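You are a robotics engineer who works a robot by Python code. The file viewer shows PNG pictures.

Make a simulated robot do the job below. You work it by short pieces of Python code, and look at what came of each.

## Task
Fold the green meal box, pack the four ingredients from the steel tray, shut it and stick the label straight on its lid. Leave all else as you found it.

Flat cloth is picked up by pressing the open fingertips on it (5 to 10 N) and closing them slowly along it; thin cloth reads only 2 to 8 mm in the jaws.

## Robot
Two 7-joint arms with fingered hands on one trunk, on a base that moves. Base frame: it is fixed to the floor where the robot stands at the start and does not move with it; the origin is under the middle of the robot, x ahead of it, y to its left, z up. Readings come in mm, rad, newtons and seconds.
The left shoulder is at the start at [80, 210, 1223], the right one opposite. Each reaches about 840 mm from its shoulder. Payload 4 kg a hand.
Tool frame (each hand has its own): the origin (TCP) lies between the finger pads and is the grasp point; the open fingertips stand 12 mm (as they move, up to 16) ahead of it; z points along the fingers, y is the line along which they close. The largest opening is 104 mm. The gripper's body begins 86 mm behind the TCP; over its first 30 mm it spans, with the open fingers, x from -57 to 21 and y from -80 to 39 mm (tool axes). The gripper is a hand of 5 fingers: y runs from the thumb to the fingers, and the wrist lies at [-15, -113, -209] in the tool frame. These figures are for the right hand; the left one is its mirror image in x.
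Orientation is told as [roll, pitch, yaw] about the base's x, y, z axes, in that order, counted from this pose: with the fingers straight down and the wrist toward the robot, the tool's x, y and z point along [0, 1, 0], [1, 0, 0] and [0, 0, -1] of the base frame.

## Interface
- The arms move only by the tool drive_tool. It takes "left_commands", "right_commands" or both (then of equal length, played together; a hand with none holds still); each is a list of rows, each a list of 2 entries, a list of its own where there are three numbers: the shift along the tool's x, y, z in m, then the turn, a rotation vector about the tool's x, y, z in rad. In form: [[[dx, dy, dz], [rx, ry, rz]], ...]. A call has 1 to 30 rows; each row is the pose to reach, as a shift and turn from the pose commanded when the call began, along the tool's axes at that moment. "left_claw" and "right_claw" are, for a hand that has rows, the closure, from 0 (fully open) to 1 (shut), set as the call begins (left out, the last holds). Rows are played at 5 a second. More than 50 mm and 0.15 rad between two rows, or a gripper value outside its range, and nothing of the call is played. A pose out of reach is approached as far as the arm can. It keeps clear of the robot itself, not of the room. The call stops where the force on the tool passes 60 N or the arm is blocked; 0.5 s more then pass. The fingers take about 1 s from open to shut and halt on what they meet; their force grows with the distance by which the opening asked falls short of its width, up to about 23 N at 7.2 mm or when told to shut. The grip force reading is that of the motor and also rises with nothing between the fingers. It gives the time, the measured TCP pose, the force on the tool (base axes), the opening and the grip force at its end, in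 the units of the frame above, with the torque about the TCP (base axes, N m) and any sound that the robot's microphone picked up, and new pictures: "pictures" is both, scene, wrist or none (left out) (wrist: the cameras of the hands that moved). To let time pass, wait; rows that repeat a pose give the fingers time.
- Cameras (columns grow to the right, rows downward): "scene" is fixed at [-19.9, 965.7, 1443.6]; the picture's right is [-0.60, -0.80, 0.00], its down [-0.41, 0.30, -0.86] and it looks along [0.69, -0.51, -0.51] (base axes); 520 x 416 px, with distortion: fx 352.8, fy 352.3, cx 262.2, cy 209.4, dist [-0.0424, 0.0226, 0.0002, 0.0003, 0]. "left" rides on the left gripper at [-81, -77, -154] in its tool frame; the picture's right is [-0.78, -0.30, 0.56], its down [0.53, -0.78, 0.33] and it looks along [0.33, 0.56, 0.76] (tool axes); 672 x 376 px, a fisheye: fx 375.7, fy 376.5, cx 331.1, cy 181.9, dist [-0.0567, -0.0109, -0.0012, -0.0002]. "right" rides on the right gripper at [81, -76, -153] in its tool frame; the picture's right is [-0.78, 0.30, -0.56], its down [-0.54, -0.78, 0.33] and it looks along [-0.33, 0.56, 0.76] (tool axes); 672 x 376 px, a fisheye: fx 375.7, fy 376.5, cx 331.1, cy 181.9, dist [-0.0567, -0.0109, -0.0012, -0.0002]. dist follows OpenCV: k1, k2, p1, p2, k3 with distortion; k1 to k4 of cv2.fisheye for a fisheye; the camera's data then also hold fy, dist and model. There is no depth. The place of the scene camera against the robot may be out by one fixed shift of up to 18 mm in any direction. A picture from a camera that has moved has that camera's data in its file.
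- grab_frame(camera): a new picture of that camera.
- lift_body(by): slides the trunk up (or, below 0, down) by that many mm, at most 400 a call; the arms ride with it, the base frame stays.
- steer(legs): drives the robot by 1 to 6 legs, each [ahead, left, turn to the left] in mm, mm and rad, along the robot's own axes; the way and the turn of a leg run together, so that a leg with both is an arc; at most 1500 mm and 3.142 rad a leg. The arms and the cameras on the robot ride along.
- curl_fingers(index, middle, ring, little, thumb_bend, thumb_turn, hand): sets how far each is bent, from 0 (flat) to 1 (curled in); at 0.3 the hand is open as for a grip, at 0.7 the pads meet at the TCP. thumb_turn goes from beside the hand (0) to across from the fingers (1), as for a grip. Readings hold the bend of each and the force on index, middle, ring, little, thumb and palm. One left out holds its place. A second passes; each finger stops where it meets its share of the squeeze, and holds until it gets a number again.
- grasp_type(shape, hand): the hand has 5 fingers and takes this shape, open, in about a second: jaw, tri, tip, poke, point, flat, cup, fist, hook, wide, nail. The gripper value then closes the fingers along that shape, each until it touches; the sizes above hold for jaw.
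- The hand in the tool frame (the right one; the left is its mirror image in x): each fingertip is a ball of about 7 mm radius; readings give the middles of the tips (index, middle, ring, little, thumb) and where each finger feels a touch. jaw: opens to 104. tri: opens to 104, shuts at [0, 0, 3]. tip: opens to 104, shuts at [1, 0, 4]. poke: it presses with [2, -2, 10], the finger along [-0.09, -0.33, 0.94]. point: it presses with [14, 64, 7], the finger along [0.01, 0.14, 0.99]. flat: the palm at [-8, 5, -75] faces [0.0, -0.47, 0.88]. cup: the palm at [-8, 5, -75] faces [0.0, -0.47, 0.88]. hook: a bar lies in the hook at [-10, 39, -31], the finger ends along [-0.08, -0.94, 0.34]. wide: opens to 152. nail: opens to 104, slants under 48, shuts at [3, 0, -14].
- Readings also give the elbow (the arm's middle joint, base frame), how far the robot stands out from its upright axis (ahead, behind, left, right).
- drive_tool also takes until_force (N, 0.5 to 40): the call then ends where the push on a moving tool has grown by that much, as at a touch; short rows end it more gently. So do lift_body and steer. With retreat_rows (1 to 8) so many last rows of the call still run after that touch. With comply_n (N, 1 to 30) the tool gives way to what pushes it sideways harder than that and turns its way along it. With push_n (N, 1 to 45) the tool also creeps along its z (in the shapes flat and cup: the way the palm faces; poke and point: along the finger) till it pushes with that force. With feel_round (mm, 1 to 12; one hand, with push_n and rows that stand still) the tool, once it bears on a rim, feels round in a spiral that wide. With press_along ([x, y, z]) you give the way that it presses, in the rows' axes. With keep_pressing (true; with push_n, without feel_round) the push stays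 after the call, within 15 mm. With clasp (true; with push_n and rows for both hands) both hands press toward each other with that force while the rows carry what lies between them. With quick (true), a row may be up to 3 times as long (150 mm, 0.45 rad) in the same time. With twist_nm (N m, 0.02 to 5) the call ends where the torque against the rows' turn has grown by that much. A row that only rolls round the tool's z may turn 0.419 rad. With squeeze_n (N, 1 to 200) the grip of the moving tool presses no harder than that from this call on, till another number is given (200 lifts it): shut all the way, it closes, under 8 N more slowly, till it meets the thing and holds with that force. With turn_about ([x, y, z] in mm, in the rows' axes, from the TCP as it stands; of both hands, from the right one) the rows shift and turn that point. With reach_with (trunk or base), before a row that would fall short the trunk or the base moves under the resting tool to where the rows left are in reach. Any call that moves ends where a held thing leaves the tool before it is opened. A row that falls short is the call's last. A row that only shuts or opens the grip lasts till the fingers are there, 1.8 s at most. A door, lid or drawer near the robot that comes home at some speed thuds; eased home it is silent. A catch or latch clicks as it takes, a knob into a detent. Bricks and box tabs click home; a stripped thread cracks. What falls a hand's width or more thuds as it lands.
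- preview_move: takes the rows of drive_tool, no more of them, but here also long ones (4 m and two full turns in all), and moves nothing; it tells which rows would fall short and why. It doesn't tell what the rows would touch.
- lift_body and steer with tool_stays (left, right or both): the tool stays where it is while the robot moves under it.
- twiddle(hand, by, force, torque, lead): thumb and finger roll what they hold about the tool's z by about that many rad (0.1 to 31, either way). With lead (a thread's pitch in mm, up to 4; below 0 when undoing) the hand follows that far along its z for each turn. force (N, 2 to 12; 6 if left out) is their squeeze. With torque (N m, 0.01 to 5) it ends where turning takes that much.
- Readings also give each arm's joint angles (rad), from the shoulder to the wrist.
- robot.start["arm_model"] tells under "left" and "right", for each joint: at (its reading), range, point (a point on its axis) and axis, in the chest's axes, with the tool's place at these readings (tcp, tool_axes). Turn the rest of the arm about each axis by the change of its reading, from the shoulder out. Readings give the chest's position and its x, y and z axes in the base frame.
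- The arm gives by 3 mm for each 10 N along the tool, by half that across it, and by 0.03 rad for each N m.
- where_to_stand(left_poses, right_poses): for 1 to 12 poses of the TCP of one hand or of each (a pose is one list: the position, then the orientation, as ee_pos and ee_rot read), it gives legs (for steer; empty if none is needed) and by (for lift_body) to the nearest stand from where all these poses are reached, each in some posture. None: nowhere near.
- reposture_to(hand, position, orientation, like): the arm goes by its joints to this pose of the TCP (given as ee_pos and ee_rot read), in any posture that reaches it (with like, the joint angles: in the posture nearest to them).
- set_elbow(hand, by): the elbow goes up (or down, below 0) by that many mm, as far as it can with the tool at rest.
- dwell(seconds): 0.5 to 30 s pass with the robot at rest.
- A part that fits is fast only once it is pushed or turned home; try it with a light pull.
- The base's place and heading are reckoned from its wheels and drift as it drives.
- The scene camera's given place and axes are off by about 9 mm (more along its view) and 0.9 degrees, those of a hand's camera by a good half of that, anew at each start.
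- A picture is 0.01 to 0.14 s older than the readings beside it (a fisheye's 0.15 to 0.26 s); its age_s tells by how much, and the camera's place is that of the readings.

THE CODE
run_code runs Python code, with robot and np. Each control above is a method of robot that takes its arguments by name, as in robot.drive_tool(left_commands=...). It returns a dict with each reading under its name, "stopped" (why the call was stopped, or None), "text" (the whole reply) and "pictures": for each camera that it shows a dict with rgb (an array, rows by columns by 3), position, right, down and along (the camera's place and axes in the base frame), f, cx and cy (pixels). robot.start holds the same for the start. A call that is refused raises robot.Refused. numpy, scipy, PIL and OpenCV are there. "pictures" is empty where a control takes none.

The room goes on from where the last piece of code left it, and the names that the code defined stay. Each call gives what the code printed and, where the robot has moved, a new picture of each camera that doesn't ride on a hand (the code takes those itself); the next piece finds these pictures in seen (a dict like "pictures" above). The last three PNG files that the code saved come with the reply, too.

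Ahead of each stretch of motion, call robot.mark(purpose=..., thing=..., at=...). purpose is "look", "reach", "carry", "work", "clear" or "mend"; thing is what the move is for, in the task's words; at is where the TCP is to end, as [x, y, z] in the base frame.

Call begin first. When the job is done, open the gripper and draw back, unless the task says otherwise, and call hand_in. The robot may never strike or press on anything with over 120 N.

Request:
begin()

```text
The code runs in /workdir/runs/start0.
time_s: 0.0
left_ee_pos: [477.4, 203.3, 998.1]
left_ee_rot: [0.001, 0.002, 0.0]
left_force: [0.0, -0.2, 0.4]
left_wrist_torque: [0.0, -0.01, -0.01]
left_opening: 103.8
left_grasp_force: 0.0
left_shape: jaw
left_bend: [0.3, 0.3, 0.3, 0.3, 0.3, 0.97]
left_finger forces: [0.1, 0.0, 0.0, 0.0, 0.0, 0.0]
left_fingertips: [[-5.3, 58.4, 2.8], [10.4, 59.6, 3.3], [27.8, 59.3, -0.2], [42.7, 56.5, -18.9], [-0.1, -59.5, 1.7]]
left_joint angles: [0.049, 0.508, -0.03, 2.03, 0.028, -1.89, -0.002]
left_elbow: [209.6, 218.9, 948.1]
right_ee_pos: [436.7, -141.8, 1010.4]
right_ee_rot: [0.0, 0.002, 0.0]
right_force: [-0.2, 0.9, -0.9]
right_wrist_torque: [-0.03, -0.03, 0.0]
right_opening: 103.8
right_grasp_force: 0.1
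right_shape: jaw
right_bend: [0.3, 0.3, 0.3, 0.3, 0.3, 0.97]
right_finger forces: [0.1, 0.0, 0.1, 0.1, 0.0, 0.1]
right_fingertips: [[6.2, 58.5, 3.1], [-10.9, 59.0, 4.4], [-27.5, 58.9, 0.3], [-43.3, 57.5, -18.4], [-0.3, -59.3, 2.8]]
right_joint angles: [-0.101, 0.48, -0.129, 2.168, -0.091, -2.011, 0.171]
right_elbow: [200.2, -200.9, 946.2]
trunk travel left (down, up): [-598.0, 242.0]
robot x, y, heading: [0.7, -2.9, 0.002]
stands out: [554.0, 270.0, 278.0, 281.0]
chest position: [2.6, -0.3, 1223.2]
chest axes: [[1.0, 0.0, -0.0023], [0.0, 1.0, -0.0002], [0.0023, 0.0002, 1.0]]
at 0 s; pictures: scene
```

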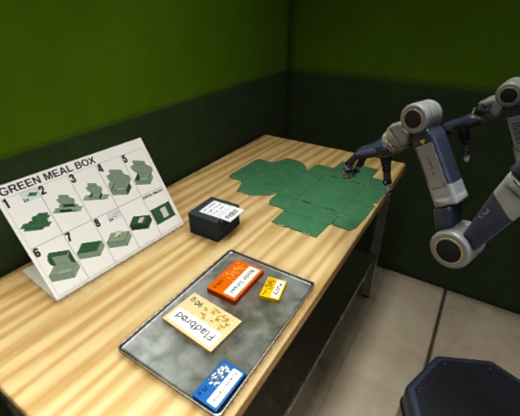

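```python
from PIL import Image
import cv2, os, json
print(os.getcwd())
print(robot.start.keys())
for k,v in robot.start.items():
    if k not in('pictures','text'): print(k,v)
def save(p,name,s=1,crop=None):
    im=Image.fromarray(p['rgb'] if isinstance(p,dict) else p)
    if crop: im=im.crop(crop)
    if s!=1: im=im.resize((int(im.width*s),int(im.height*s)),Image.LANCZOS)
    im.save(name)
P={}
for c in ['scene','left','right']:
    r=robot.grab_frame(camera=c)
    P[c]=r['pictures'][c]
    print(c,{k:v for k,v in P[c].items() if k!='rgb'})
save(P['scene'],'s.png',3)
save(P['left'],'l.png',2)
save(P['right'],'r.png',2)
```

```text
/workdir/runs/start0
dict_keys(['stopped', 'text', 'time_s', 'left_ee_pos', 'left_ee_rot', 'left_force', 'left_wrist_torque', 'left_opening', 'left_grasp_force', 'left_shape', 'left_bend', 'left_finger forces', 'left_fingertips', 'left_joint angles', 'left_elbow', 'right_ee_pos', 'right_ee_rot', 'right_force', 'right_wrist_torque', 'right_opening', 'right_grasp_force', 'right_shape', 'right_bend', 'right_finger forces', 'right_fingertips', 'right_joint angles', 'right_elbow', 'trunk travel left (down, up)', 'robot x, y, heading', 'stands out', 'chest position', 'chest axes', 'pictures', 'arm_model'])
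stopped None
time_s 0.0
left_ee_pos [477.4, 203.3, 998.1]
left_ee_rot [0.001, 0.002, 0.0]
left_force [0.0, -0.2, 0.4]
left_wrist_torque [0.0, -0.01, -0.01]
left_opening 103.8
left_grasp_force 0.0
left_shape jaw
left_bend [0.3, 0.3, 0.3, 0.3, 0.3, 0.97]
left_finger forces [0.1, 0.0, 0.0, 0.0, 0.0, 0.0]
left_fingertips [[-5.3, 58.4, 2.8], [10.4, 59.6, 3.3], [27.8, 59.3, -0.2], [42.7, 56.5, -18.9], [-0.1, -59.5, 1.7]]
left_joint angles [0.049, 0.508, -0.03, 2.03, 0.028, -1.89, -0.002]
left_elbow [209.6, 218.9, 948.1]
right_ee_pos [436.7, -141.8, 1010.4]
right_ee_rot [0.0, 0.002, 0.0]
right_force [-0.2, 0.9, -0.9]
right_wrist_torque [-0.03, -0.03, 0.0]
right_opening 103.8
right_grasp_force 0.1
right_shape jaw
right_bend [0.3, 0.3, 0.3, 0.3, 0.3, 0.97]
right_finger forces [0.1, 0.0, 0.1, 0.1, 0.0, 0.1]
right_fingertips [[6.2, 58.5, 3.1], [-10.9, 59.0, 4.4], [-27.5, 58.9, 0.3], [-43.3, 57.5, -18.4], [-0.3, -59.3, 2.8]]
right_joint angles [-0.101, 0.48, -0.129, 2.168, -0.091, -2.011, 0.171]
right_elbow [200.2, -200.9, 946.2]
trunk travel left (down, up) [-598.0, 242.0]
robot x, y, heading [0.7, -2.9, 0.002]
stands out [554.0, 270.0, 278.0, 281.0]
chest position [2.6, -0.3, 1223.2]
chest axes [[1.0, 0.0, -0.0023], [0.0, 1.0, -0.0002], [0.0023, 0.0002, 1.0]]
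arm_model {'left': {'at': [0.04939, 0.50772, -0.02932, 2.02964, 0.02705, -1.89002, -0.00192], 'range': [[-1.8675, 1.8675], [-1.15192, 2.16421], [-2.56563, 2.56563], [0.03491, 2.56563], [-2.86234, 2.86234], [-2.00713, 2.00713], [-3.00197, 3.00197]], 'point': [[77.1, 209.8, 70.3], [77.2, 209.8, 0.3], [121.1, 212.0, -78.2], [206.0, 216.8, -271.3], [243.9, 216.4, -180.8], [359.5, 216.7, -12.7], [401.8, 216.7, -68.5]], 'axis': [[-0.0023, -0.0002, 1.0], [0.0494, -0.9988, 0.0], [-0.4876, -0.0241, 0.8728], [0.0238, -0.9996, -0.0143], [-0.5665, -0.0017, -0.824], [0.0015, -1.0, 0.001], [-0.6046, -0.0001, 0.7965]], 'slides': [False, False, False, False, False, False, False], 'tcp': [473.7, 201.8, -221.6], 'tool_axes': [[0.0, 1.0, 0.0001], [1.0, 0.0, 0.0035], [0.0035, 0.0001, -1.0]]}, 'right': {'at': [-0.1021, 0.47997, -0.1295, 2.167, -0.09093, -2.0101, 0.17052], 'range': [[-1.8675, 1.8675], [-1.15192, 2.16421], [-2.56563, 2.56563], [0.03491, 2.56563], [-2.86234, 2.86234], [-2.00713, 2.00713], [-3.00197, 3.00197]], 'point': [[77.1, -210.2, 70.2], [77.2, -210.2, 0.2], [118.7, -205.9, -79.5], [198.4, -200.4, -274.7], [224.6, -188.8, -181.0], [317.1, -157.4, -1.9], [359.4, -157.5, -57.6]], 'axis': [[0.0023, 0.0002, -1.0], [0.1019, -0.9948, 0.0001], [0.4613, 0.0472, -0.886], [0.2148, -0.9748, 0.06], [0.4533, 0.1539, 0.878], [0.1353, -0.9854, 0.1029], [0.6046, -0.0001, -0.7966]], 'slides': [False, False, False, False, False, False, False], 'tcp': [431.3, -142.5, -210.7], 'tool_axes': [[-0.0001, 1.0, -0.0003], [1.0, 0.0001, 0.0034], [0.0034, -0.0003, -1.0]]}}
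scene {'position': array([ -19.9,  965.7, 1443.6]), 'right': array([-0.5966, -0.8025,  0.    ]), 'down': array([-0.4071,  0.3027, -0.8617]), 'along': array([ 0.6916, -0.5142, -0.5073]), 'f': 352.8, 'cx': 262.2, 'cy': 209.4, 'fy': 352.3, 'dist': array([-0.0424,  0.0226,  0.0002,  0.0003,  0.    ]), 'model': 'radial', 'age_s': 0.015}
left {'position': array([ 401.6,  120.4, 1153.6]), 'right': array([-0.2956, -0.7759, -0.5572]), 'down': array([-0.7769,  0.5348, -0.3325]), 'along': array([ 0.556 ,  0.3346, -0.7609]), 'f': 375.7, 'cx': 331.1, 'cy': 181.9, 'fy': 376.5, 'dist': array([-0.0567, -0.0109, -0.0012, -0.0002]), 'model': 'fisheye', 'age_s': 0.23}
right {'position': array([ 360.3,  -60.4, 1162.3]), 'right': array([ 0.2969, -0.7758,  0.5568]), 'down': array([-0.7771, -0.5352, -0.3311]), 'along': array([ 0.5548, -0.3345, -0.7618]), 'f': 375.7, 'cx': 331.1, 'cy': 181.9, 'fy': 376.5, 'dist': array([-0.0567, -0.0109, -0.0012, -0.0002]), 'model': 'fisheye', 'age_s': 0.188}
at 0 s; pictures: s.png, l.png, r.png
```

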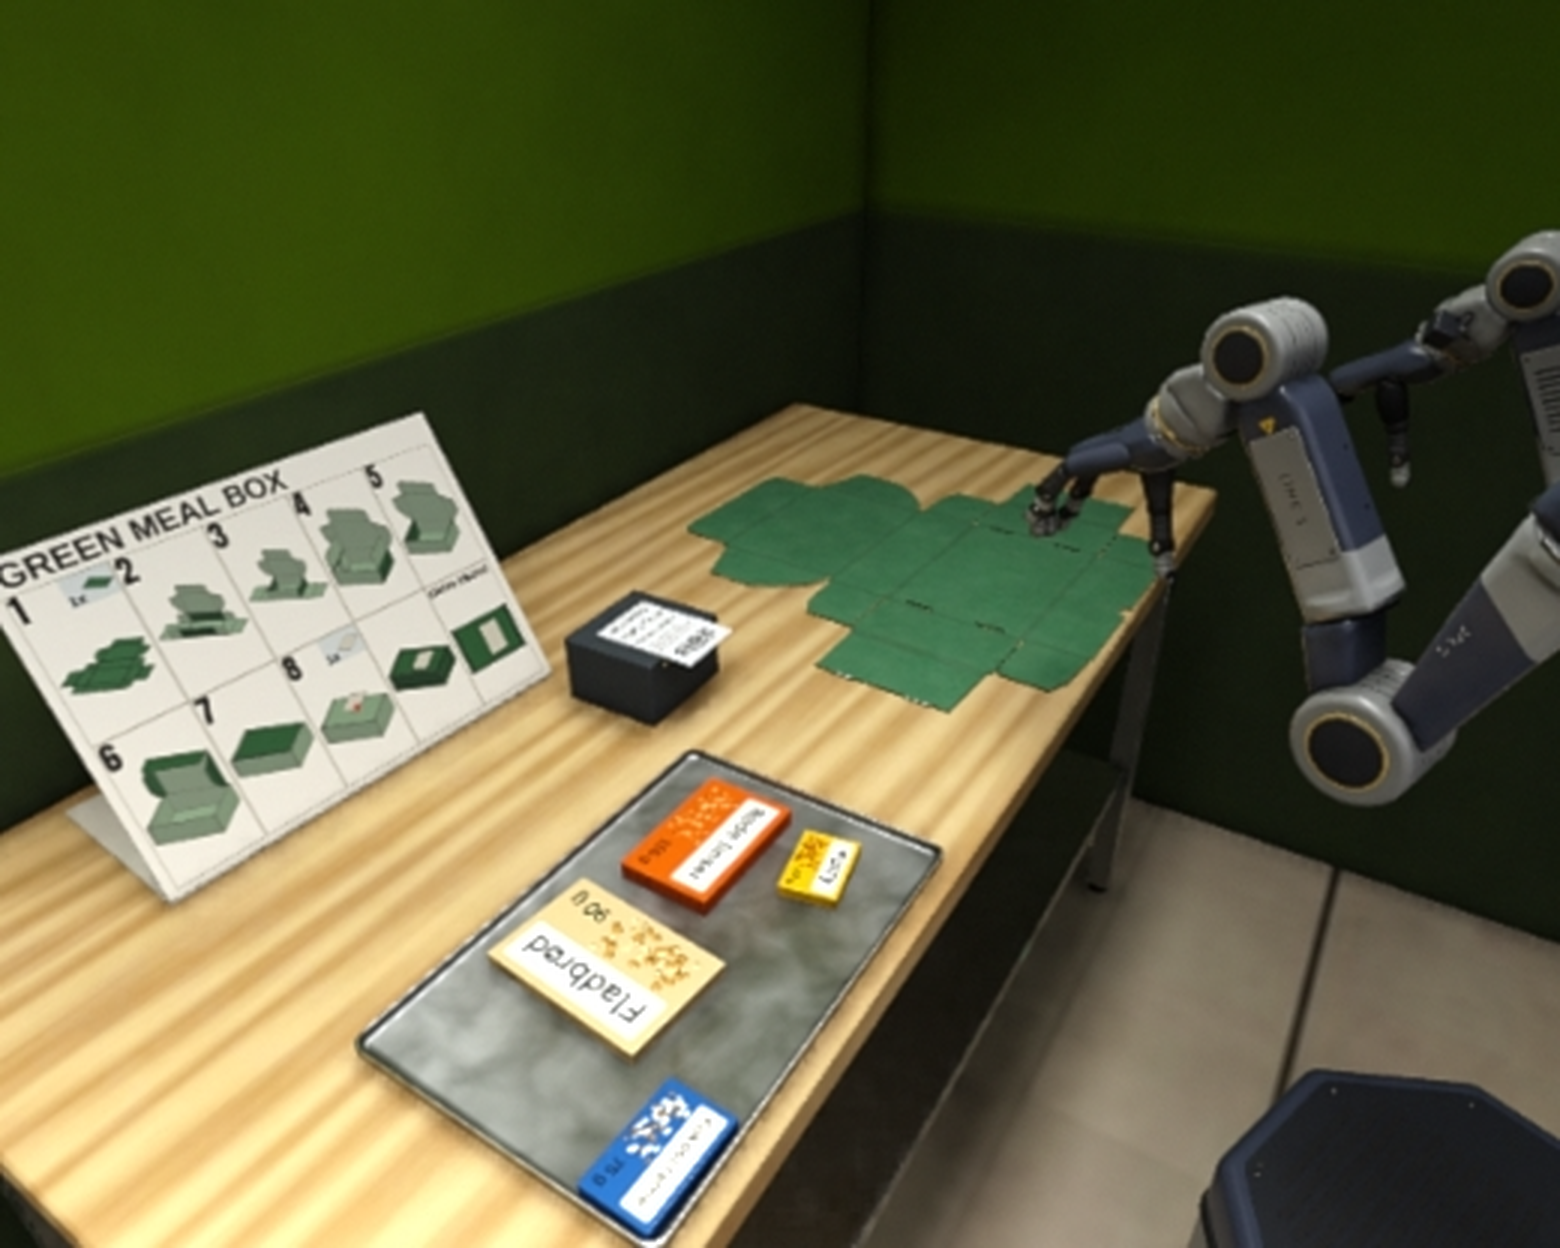

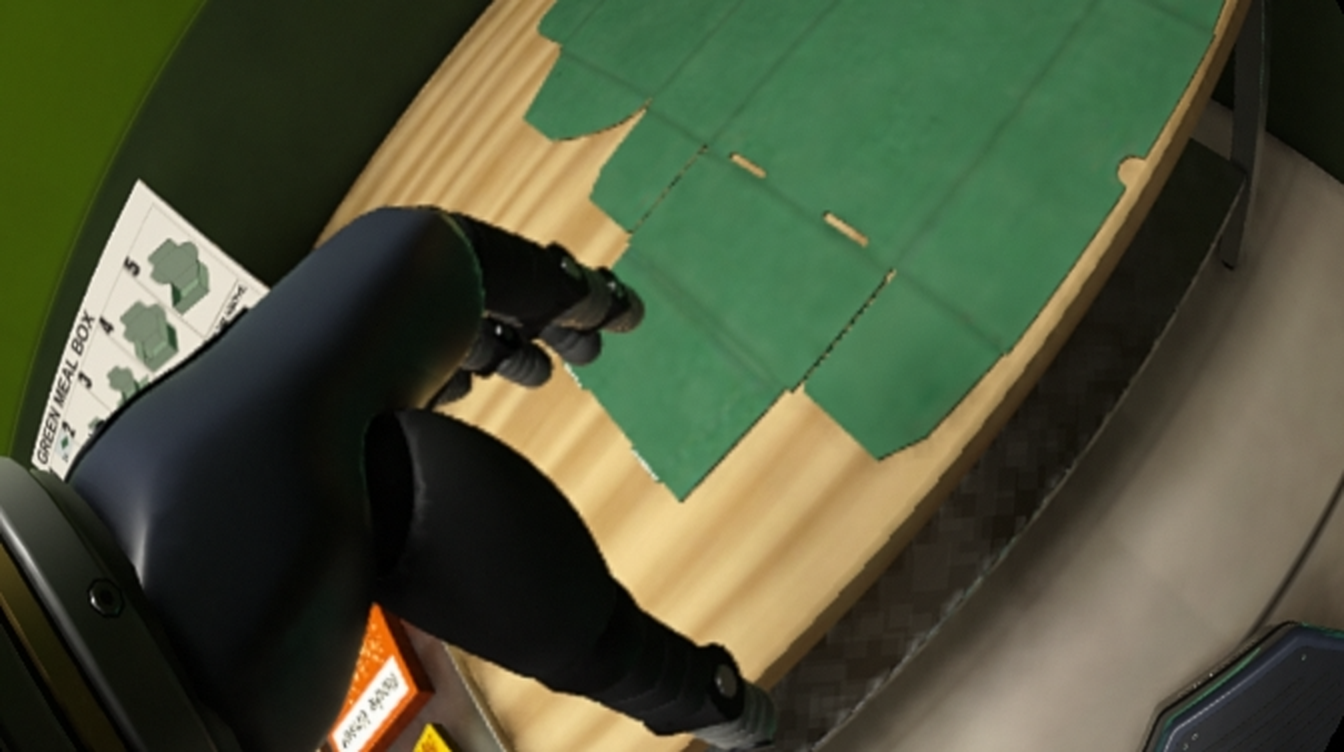

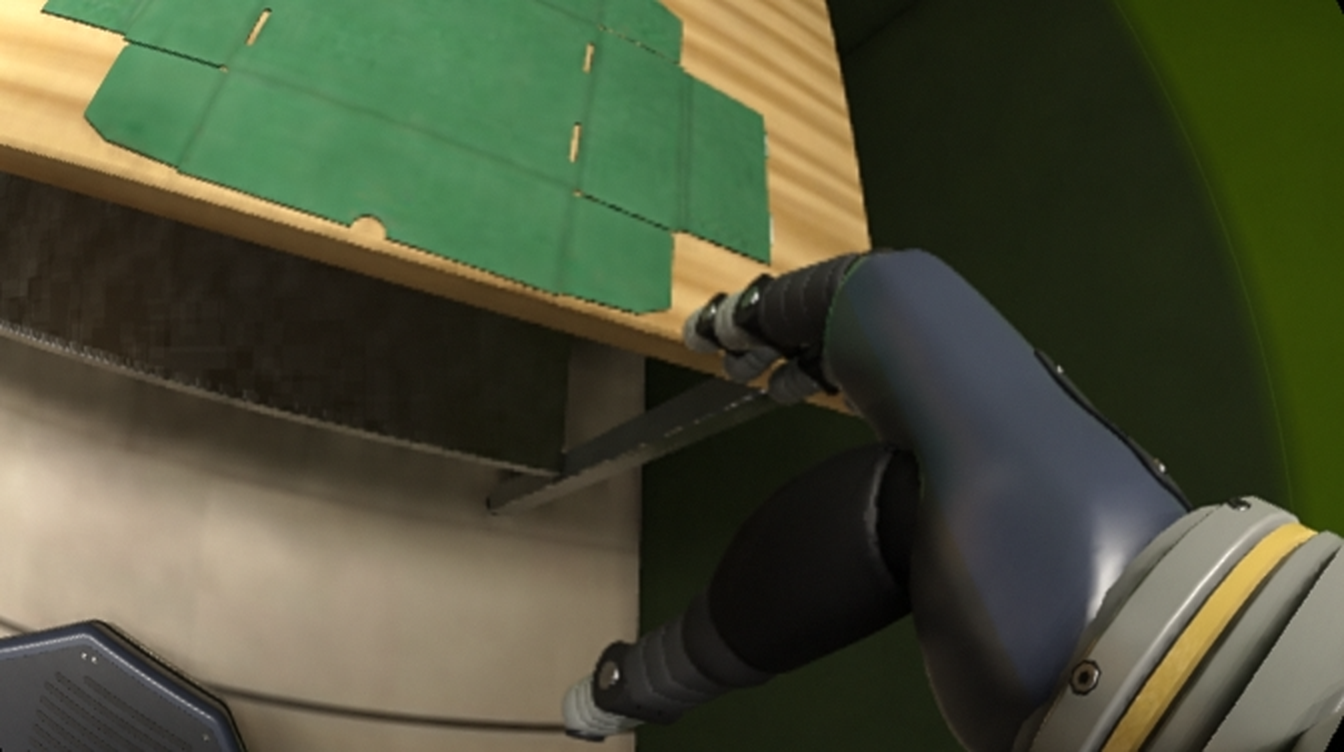

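```python
import time
def grab(c,n=1):
    acc=None
    for i in range(n):
        p=robot.grab_frame(camera=c)['pictures'][c]
        acc=p['rgb'].astype(np.float32) if acc is None else acc+p['rgb']
    p=dict(p); p['rgb']=np.clip(acc/n+0.5,0,255).astype(np.uint8)
    return p
t=time.time()
P0={c:grab(c,8) for c in ['scene','left','right']}
print(time.time()-t)
src=np.float32([[-2,186],[141,137.5],[184,224],[57,301]])
dst=np.float32([[0,0],[1500,0],[1500,1000],[0,1000]])
H=cv2.getPerspectiveTransform(src,dst)
Image.fromarray(cv2.warpPerspective(P0['scene']['rgb'],H,(1500,1000),flags=cv2.INTER_LANCZOS4)).save('card.png')
save(P0['scene'],'s.png',7,(180,140,410,260))
save(P0['scene'],'s2.png',7,(110,240,330,416))
```

```text
19.22658896446228
at 0 s; pictures: card.png, s.png, s2.png
```

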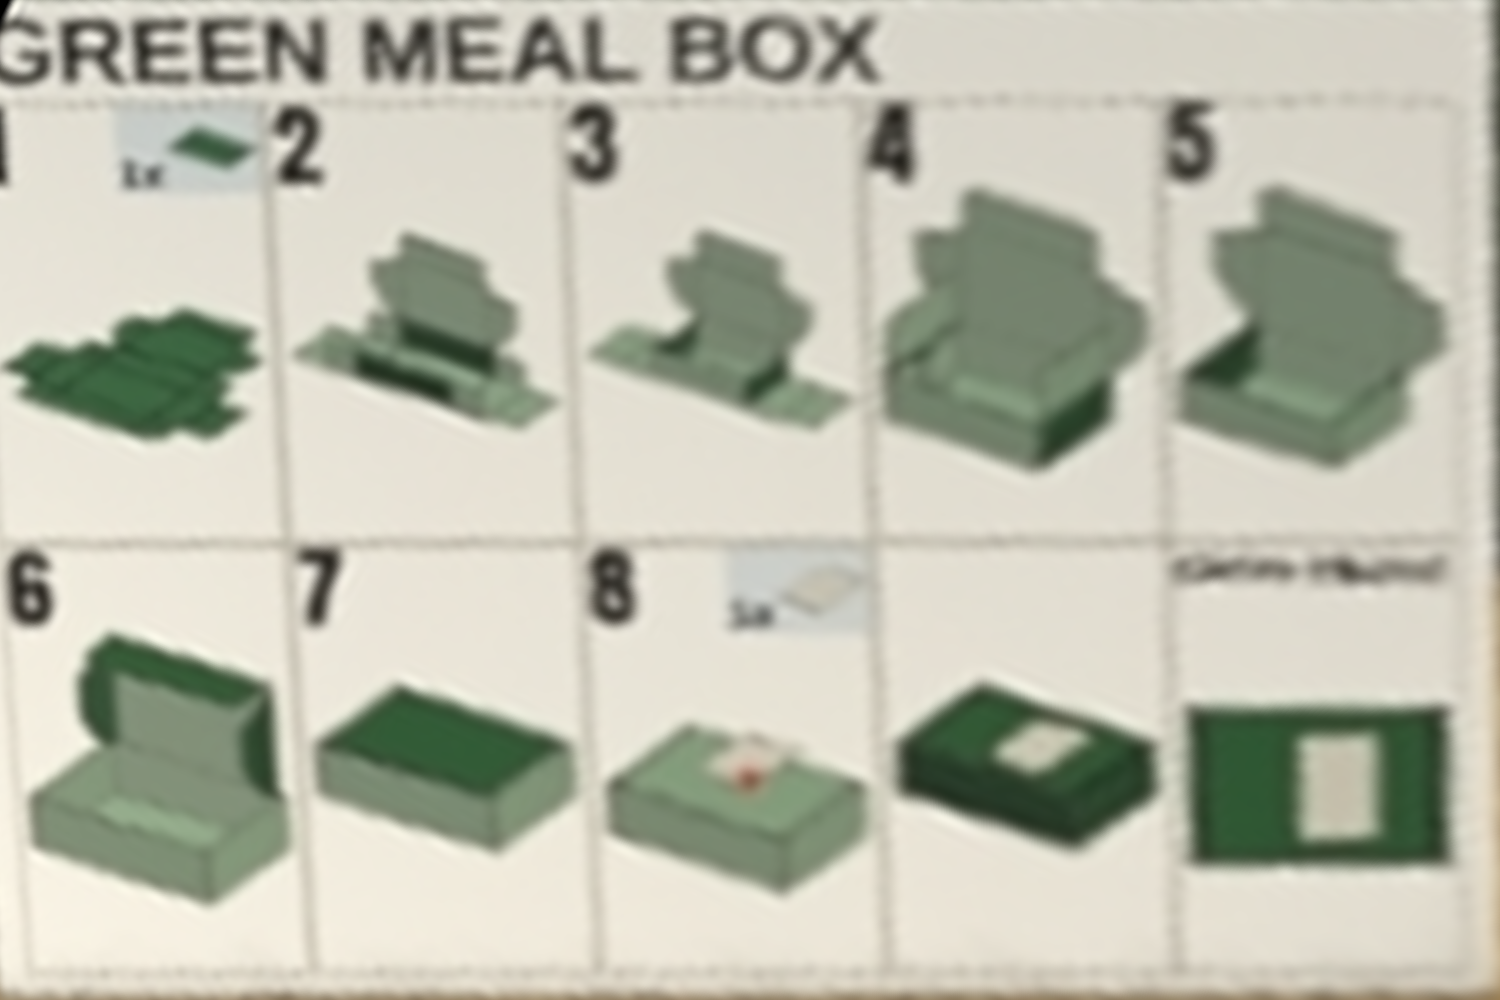

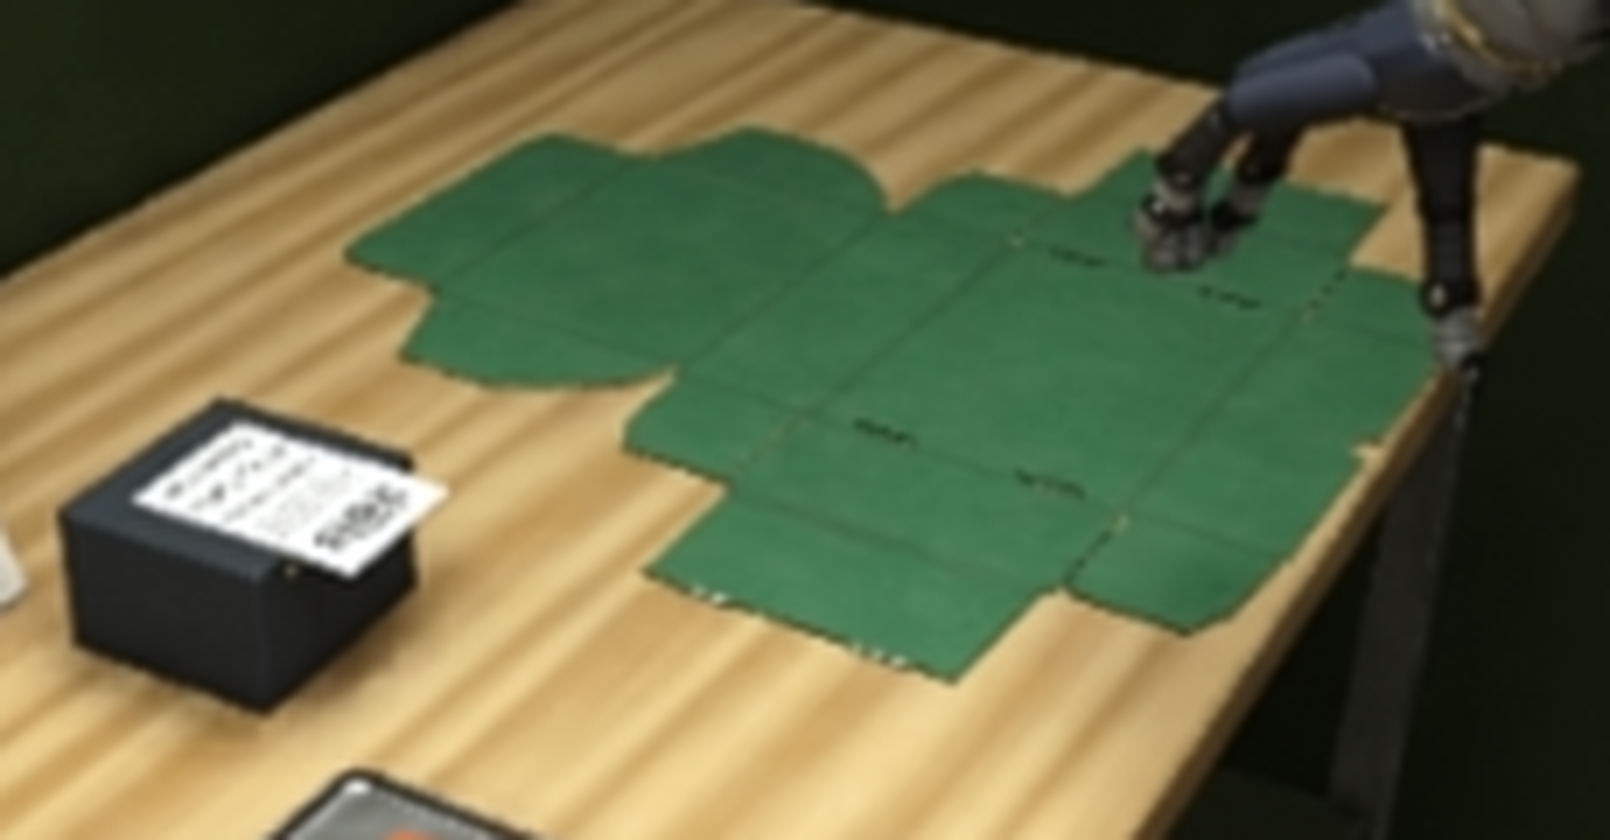

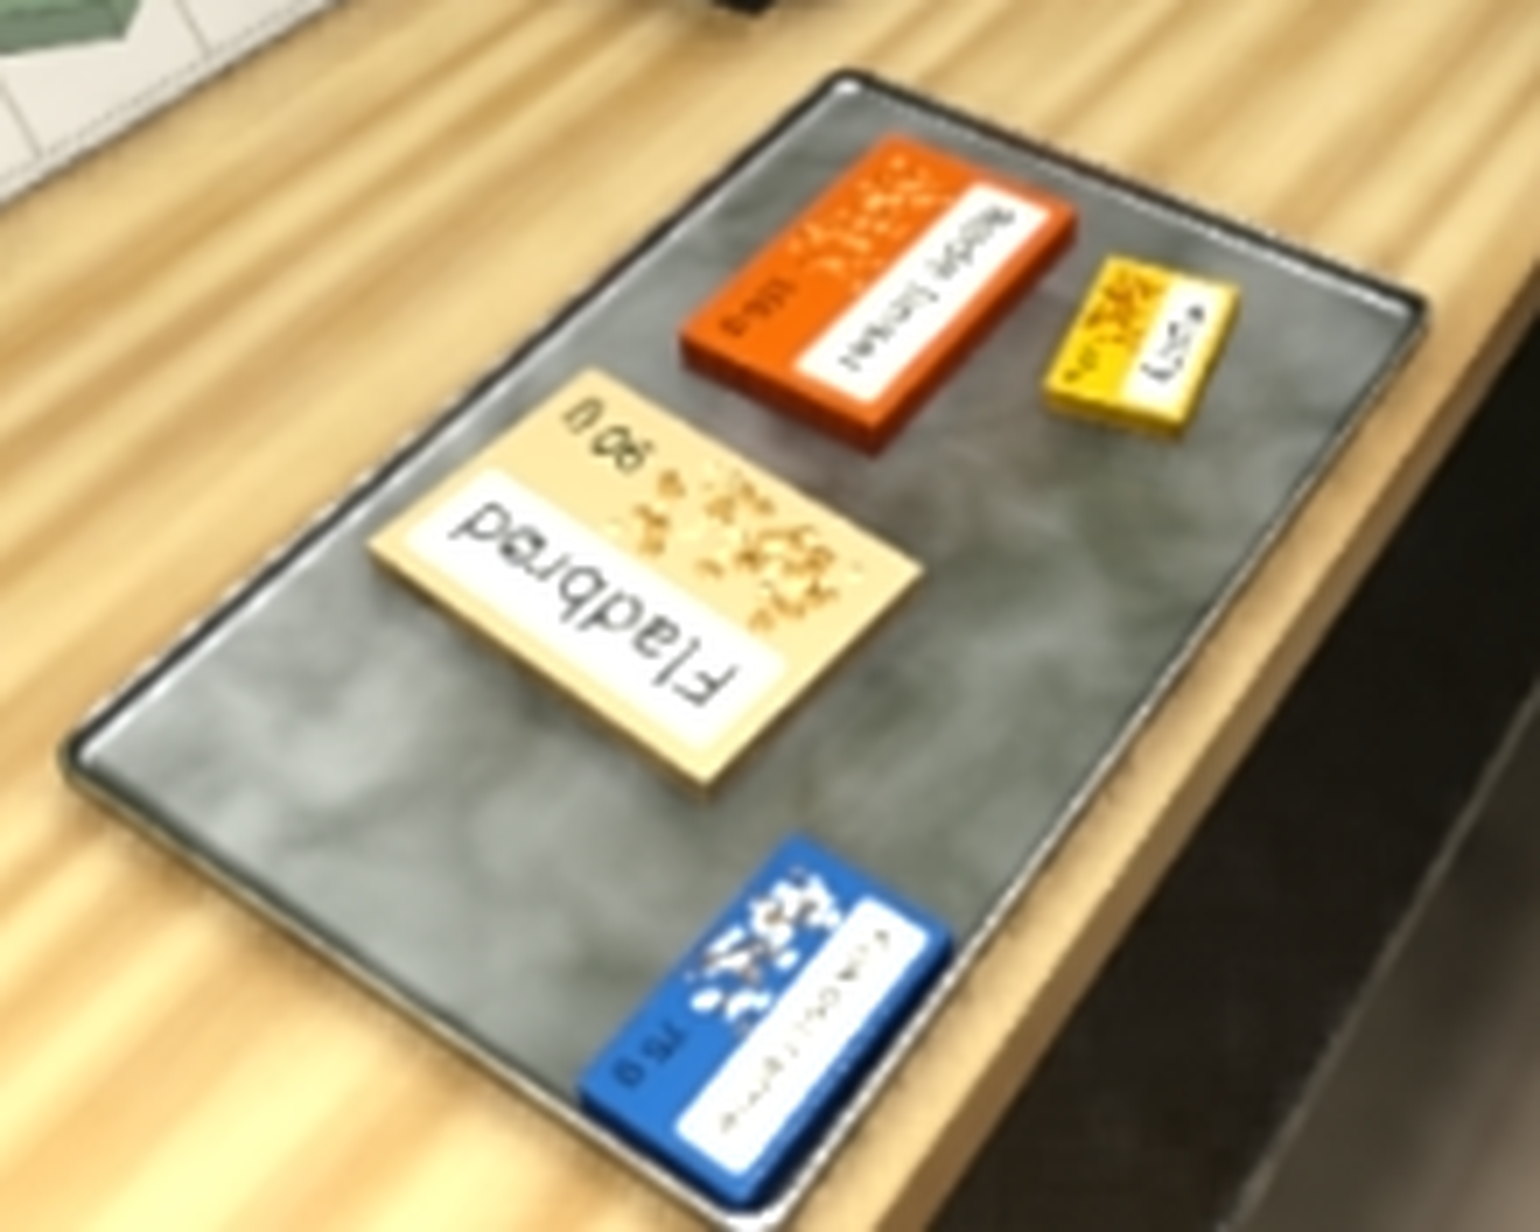

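```python
from scipy.spatial.transform import Rotation as Rot
from scipy.optimize import least_squares
np.set_printoptions(precision=2,suppress=True,linewidth=160)
def camR(p): 
    M=np.array([p['right'],p['down'],p['along']]); U,S,V=np.linalg.svd(M); return U@V
def proj(p,X):
    X=np.asarray(X,float); q=(X-p['position'])@camR(p).T
    d=p['dist']
    if p['model']=='fisheye':
        r=np.hypot(q[...,0],q[...,1])+1e-12; th=np.arctan2(r,q[...,2])
        td=th*(1+d[0]*th**2+d[1]*th**4+d[2]*th**6+d[3]*th**8)
        u=q[...,0]/r*td; v=q[...,1]/r*td
    else:
        x=q[...,0]/q[...,2]; y=q[...,1]/q[...,2]; r2=x*x+y*y
        k=1+d[0]*r2+d[1]*r2**2+d[4]*r2**3
        u=x*k+2*d[2]*x*y+d[3]*(r2+2*x*x); v=y*k+d[2]*(r2+2*y*y)+2*d[3]*x*y
    return np.stack([p['f']*u+p['cx'],p['fy']*v+p['cy']],-1)
def ray(p,uv):
    K=np.array([[p['f'],0,p['cx']],[0,p['fy'],p['cy']],[0,0,1]])
    a=np.array(uv,float).reshape(-1,1,2)
    n=cv2.fisheye.undistortPoints(a,K,np.array(p['dist'],float)) if p['model']=='fisheye' else cv2.undistortPoints(a,K,np.array(p['dist'],float))
    n=n.reshape(-1,2); d=np.c_[n,np.ones(len(n))]@camR(p); d/=np.linalg.norm(d,axis=1)[:,None]
    return d[0] if np.ndim(uv)==1 else d
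def onz(p,uv,z):
    d=ray(p,uv); t=(z-p['position'][2])/d[...,2]; return p['position']+d*np.asarray(t)[...,None]
def tri(obs):
    A=np.zeros((3,3));b=np.zeros(3)
    for p,uv in obs:
        d=ray(p,uv);M=np.eye(3)-np.outer(d,d);A+=M;b+=M@p['position']
    X=np.linalg.solve(A,b)
    return X,[round(float(np.linalg.norm(np.cross(X-p['position'],ray(p,uv)))),1) for p,uv in obs]
def U(x,y,s,ox=0,oy=0): return [(x+0.5)/s-0.5+ox,(y+0.5)/s-0.5+oy]
S,L,Rr=P0['scene'],P0['left'],P0['right']
feat={'innerL_front':[(L,U(682,500,2)),(Rr,U(42,11,2)),(S,U(953,684,7,180,140))],
'cornerFL':[(L,U(892,272,2)),(Rr,U(224,69,2)),(S,U(1124,520,7,180,140))],
'earFL tip':[(L,U(879,460,2)),(Rr,U(85,119,2)),(S,U(1187,636,7,180,140))],
'notch':[(L,U(1130,172,2)),(Rr,U(368,226,2)),(S,U(1366,451,7,180,140))],
'slotFL':[(L,U(846,229,2)),(Rr,U(259,27,2)),(S,U(1050,485,7,180,140))]}
for k,o in feat.items():
    print(k,tri(o),tri(o[:2]),tri([o[0],o[2]]))
```

```text
innerL_front (array([585.18, 293.29, 801.29]), [11.4, 12.6, 21.4]) (array([591.72, 310.93, 766.8 ]), [1.9, 1.9]) (array([584.77, 297.4 , 810.79]), [15.5, 15.5])
cornerFL (array([633.86, 128.09, 801.62]), [10.0, 13.4, 23.2]) (array([631.  , 128.24, 785.38]), [1.1, 1.1]) (array([635.03, 132.11, 810.54]), [16.3, 16.3])
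earFL tip (array([545.32, 180.86, 803.49]), [11.8, 13.5, 22.9]) (array([546.  , 187.76, 773.39]), [1.7, 1.7]) (array([544.92, 187.17, 815.11]), [16.3, 16.3])
notch (array([596.67, -16.7 , 809.52]), [11.5, 14.1, 25.4]) (array([589.74, -20.92, 796.84]), [0.7, 0.7]) (array([595.22,  -6.36, 823.1 ]), [17.9, 17.9])
slotFL (array([677.68, 135.9 , 801.47]), [11.0, 13.7, 24.2]) (array([678.53, 137.53, 781.04]), [0.6, 0.6]) (array([677.54, 140.42, 811.39]), [17.2, 17.2])
at 0 s; pictures: none, as the robot has not moved
```

```python
def ortho(p,z,xr,yr,s=2.0,grid=50):
    xs=np.arange(xr[1],xr[0],-1/s); ys=np.arange(yr[1],yr[0],-1/s)
    Xg,Yg=np.meshgrid(xs,ys,indexing='ij')
    W=np.stack([Xg,Yg,np.full_like(Xg,z)],-1)
    uv=proj(p,W).astype(np.float32)
    im=cv2.remap(p['rgb'],uv[...,0],uv[...,1],cv2.INTER_CUBIC)
    q=(W-p['position'])@camR(p)[2]; im[q<=0]=0
    im=np.ascontiguousarray(im)
    if grid:
        for x in range(int(np.ceil(xr[0]/grid)*grid),int(xr[1])+1,grid):
            r=int(round((xr[1]-x)*s)); cv2.putText(im,str(x),(2,r-2),0,0.45,(255,255,0),1)
            for y in range(int(np.ceil(yr[0]/grid)*grid),int(yr[1])+1,grid):
                c=int(round((yr[1]-y)*s)); cv2.drawMarker(im,(c,r),(255,0,255),cv2.MARKER_CROSS,7,1)
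        for y in range(int(np.ceil(yr[0]/grid)*grid),int(yr[1])+1,grid):
            c=int(round((yr[1]-y)*s)); cv2.putText(im,str(y),(c+2,12),0,0.45,(255,255,0),1)
    return im
save(ortho(S,800,(400,1300),(-500,1000),1.0,100),'s.png')
save(ortho(L,790,(480,1200),(-400,400),1.5),'l.png')
save(ortho(Rr,790,(480,1200),(-400,400),1.5),'r.png')
```

```text
at 0 s; pictures: s.png, l.png, r.png
```

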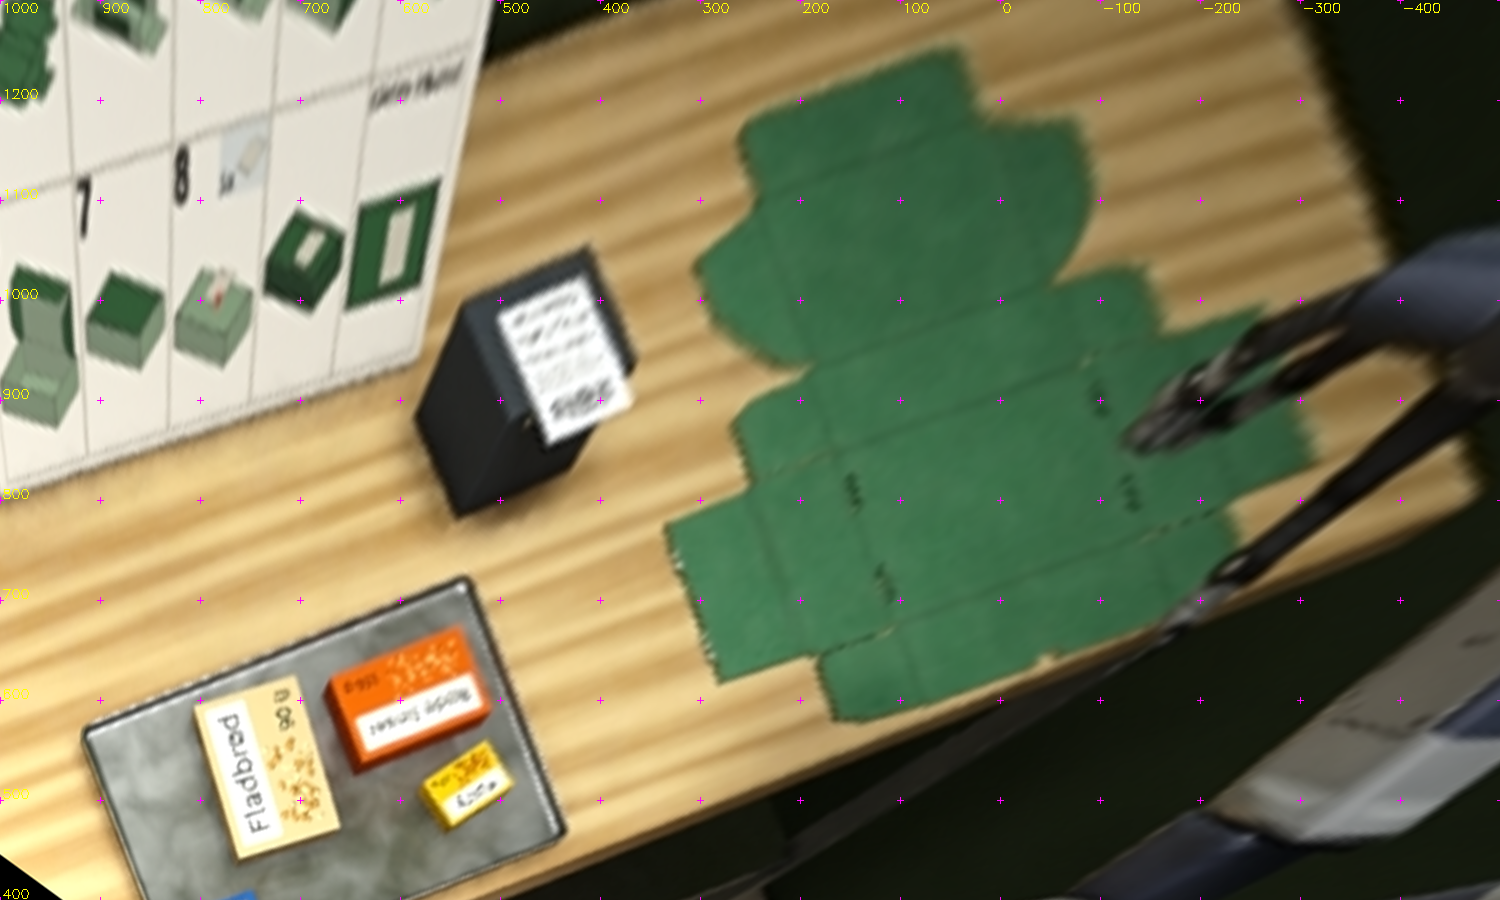

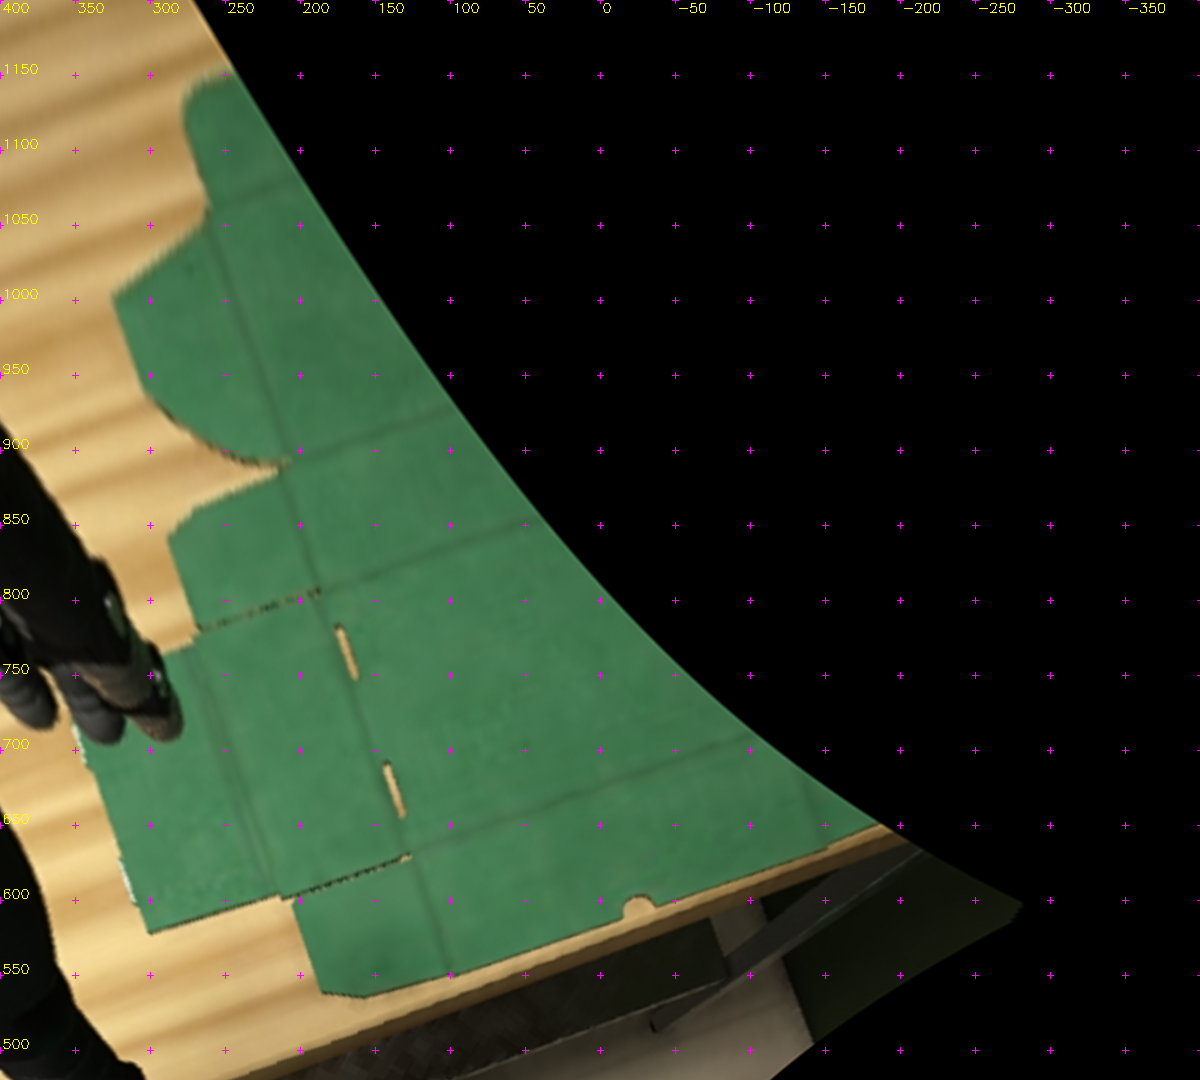

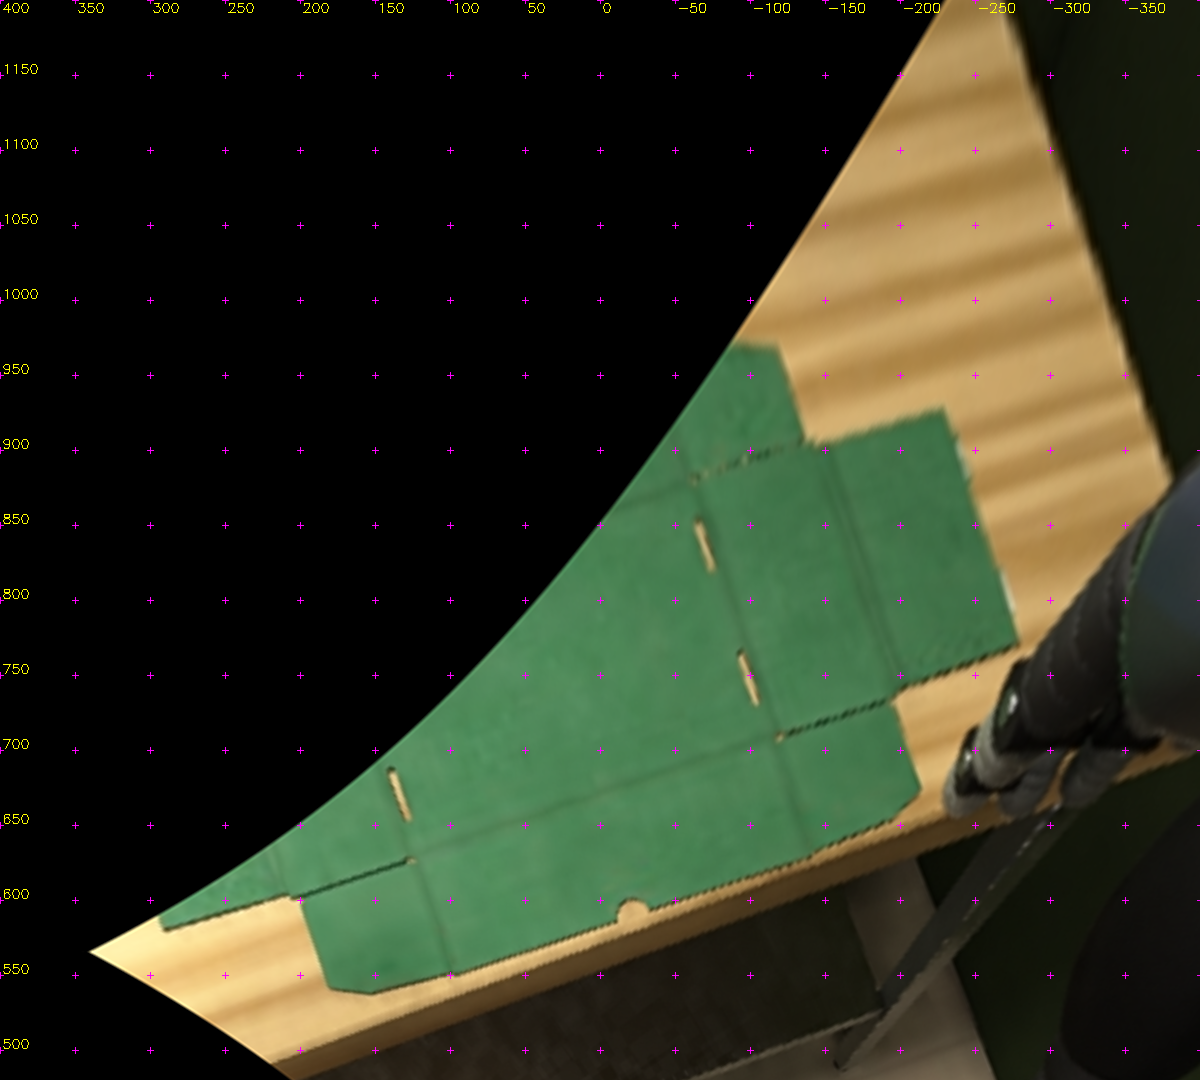

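```python
def Rz(a): return np.array([[np.cos(a),-np.sin(a),0],[np.sin(a),np.cos(a),0],[0,0,1]])
def Rx(a): return np.array([[1,0,0],[0,np.cos(a),-np.sin(a)],[0,np.sin(a),np.cos(a)]])
def Ry(a): return np.array([[np.cos(a),0,np.sin(a)],[0,1,0],[-np.sin(a),0,np.cos(a)]])
def orthoF(p,o,R,xr,yr,s=2.0,grid=50,z=0):
    xs=np.arange(xr[1],xr[0],-1/s); ys=np.arange(yr[1],yr[0],-1/s)
    Xg,Yg=np.meshgrid(xs,ys,indexing='ij')
    W=np.stack([Xg,Yg,np.full_like(Xg,z)],-1)@R.T+o
    uv=proj(p,W).astype(np.float32)
    im=cv2.remap(p['rgb'],uv[...,0],uv[...,1],cv2.INTER_CUBIC)
    q=(W-p['position'])@camR(p)[2]; im[q<=0]=0
    im=np.ascontiguousarray(im)
    if grid:
        for x in range(int(np.ceil(xr[0]/grid)*grid),int(xr[1])+1,grid):
            r=int(round((xr[1]-x)*s)); cv2.putText(im,str(x),(2,r-2),0,0.45,(255,255,0),1)
            for y in range(int(np.ceil(yr[0]/grid)*grid),int(yr[1])+1,grid):
                c=int(round((yr[1]-y)*s)); cv2.drawMarker(im,(c,r),(255,0,255),cv2.MARKER_CROSS,7,1)
        for y in range(int(np.ceil(yr[0]/grid)*grid),int(yr[1])+1,grid):
            c=int(round((yr[1]-y)*s)); cv2.putText(im,str(y),(c+2,12),0,0.45,(255,255,0),1)
    return im
th=np.radians(18); o=np.array([757,33,790.])
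save(orthoF(L,o,Rz(th),(-200,200),(-50,340),3.5,20),'l.png')
save(orthoF(Rr,o,Rz(th),(-200,200),(-340,50),3.5,20),'r.png')
save(orthoF(L,o,Rz(th),(150,470),(50,280),3.5,20),'l2.png')
for uv in [U(1135,797,3),U(1557,945,3),U(1095,892,3)]:
    X=onz(S,uv,0); print('floor',X,Rz(th).T@X)
for uv in [U(1290,150,2),U(640,560,2),U(640,740,2)]:
    X=onz(Rr,uv,0); print('floorR',X,Rz(th).T@X)
print(Rz(th).T@o)
```

```text
floor [ 942.41 -669.94    0.  ] [ 689.26 -928.37    0.  ]
floor [ 217.68 -940.37    0.  ] [ -83.57 -961.61    0.  ]
floor [ 810.17 -378.18    0.  ] [ 653.66 -610.02    0.  ]
floorR [-14270.4   12513.33      0.  ] [-9705.12 16310.68     0.  ]
floorR [ 813.19 -667.73    0.  ] [ 567.06 -886.34    0.  ]
floorR [ 496.88 -790.19    0.  ] [ 228.38 -905.06    0.  ]
[ 730.15 -202.54  790.  ]
at 0 s; pictures: l.png, r.png, l2.png
```

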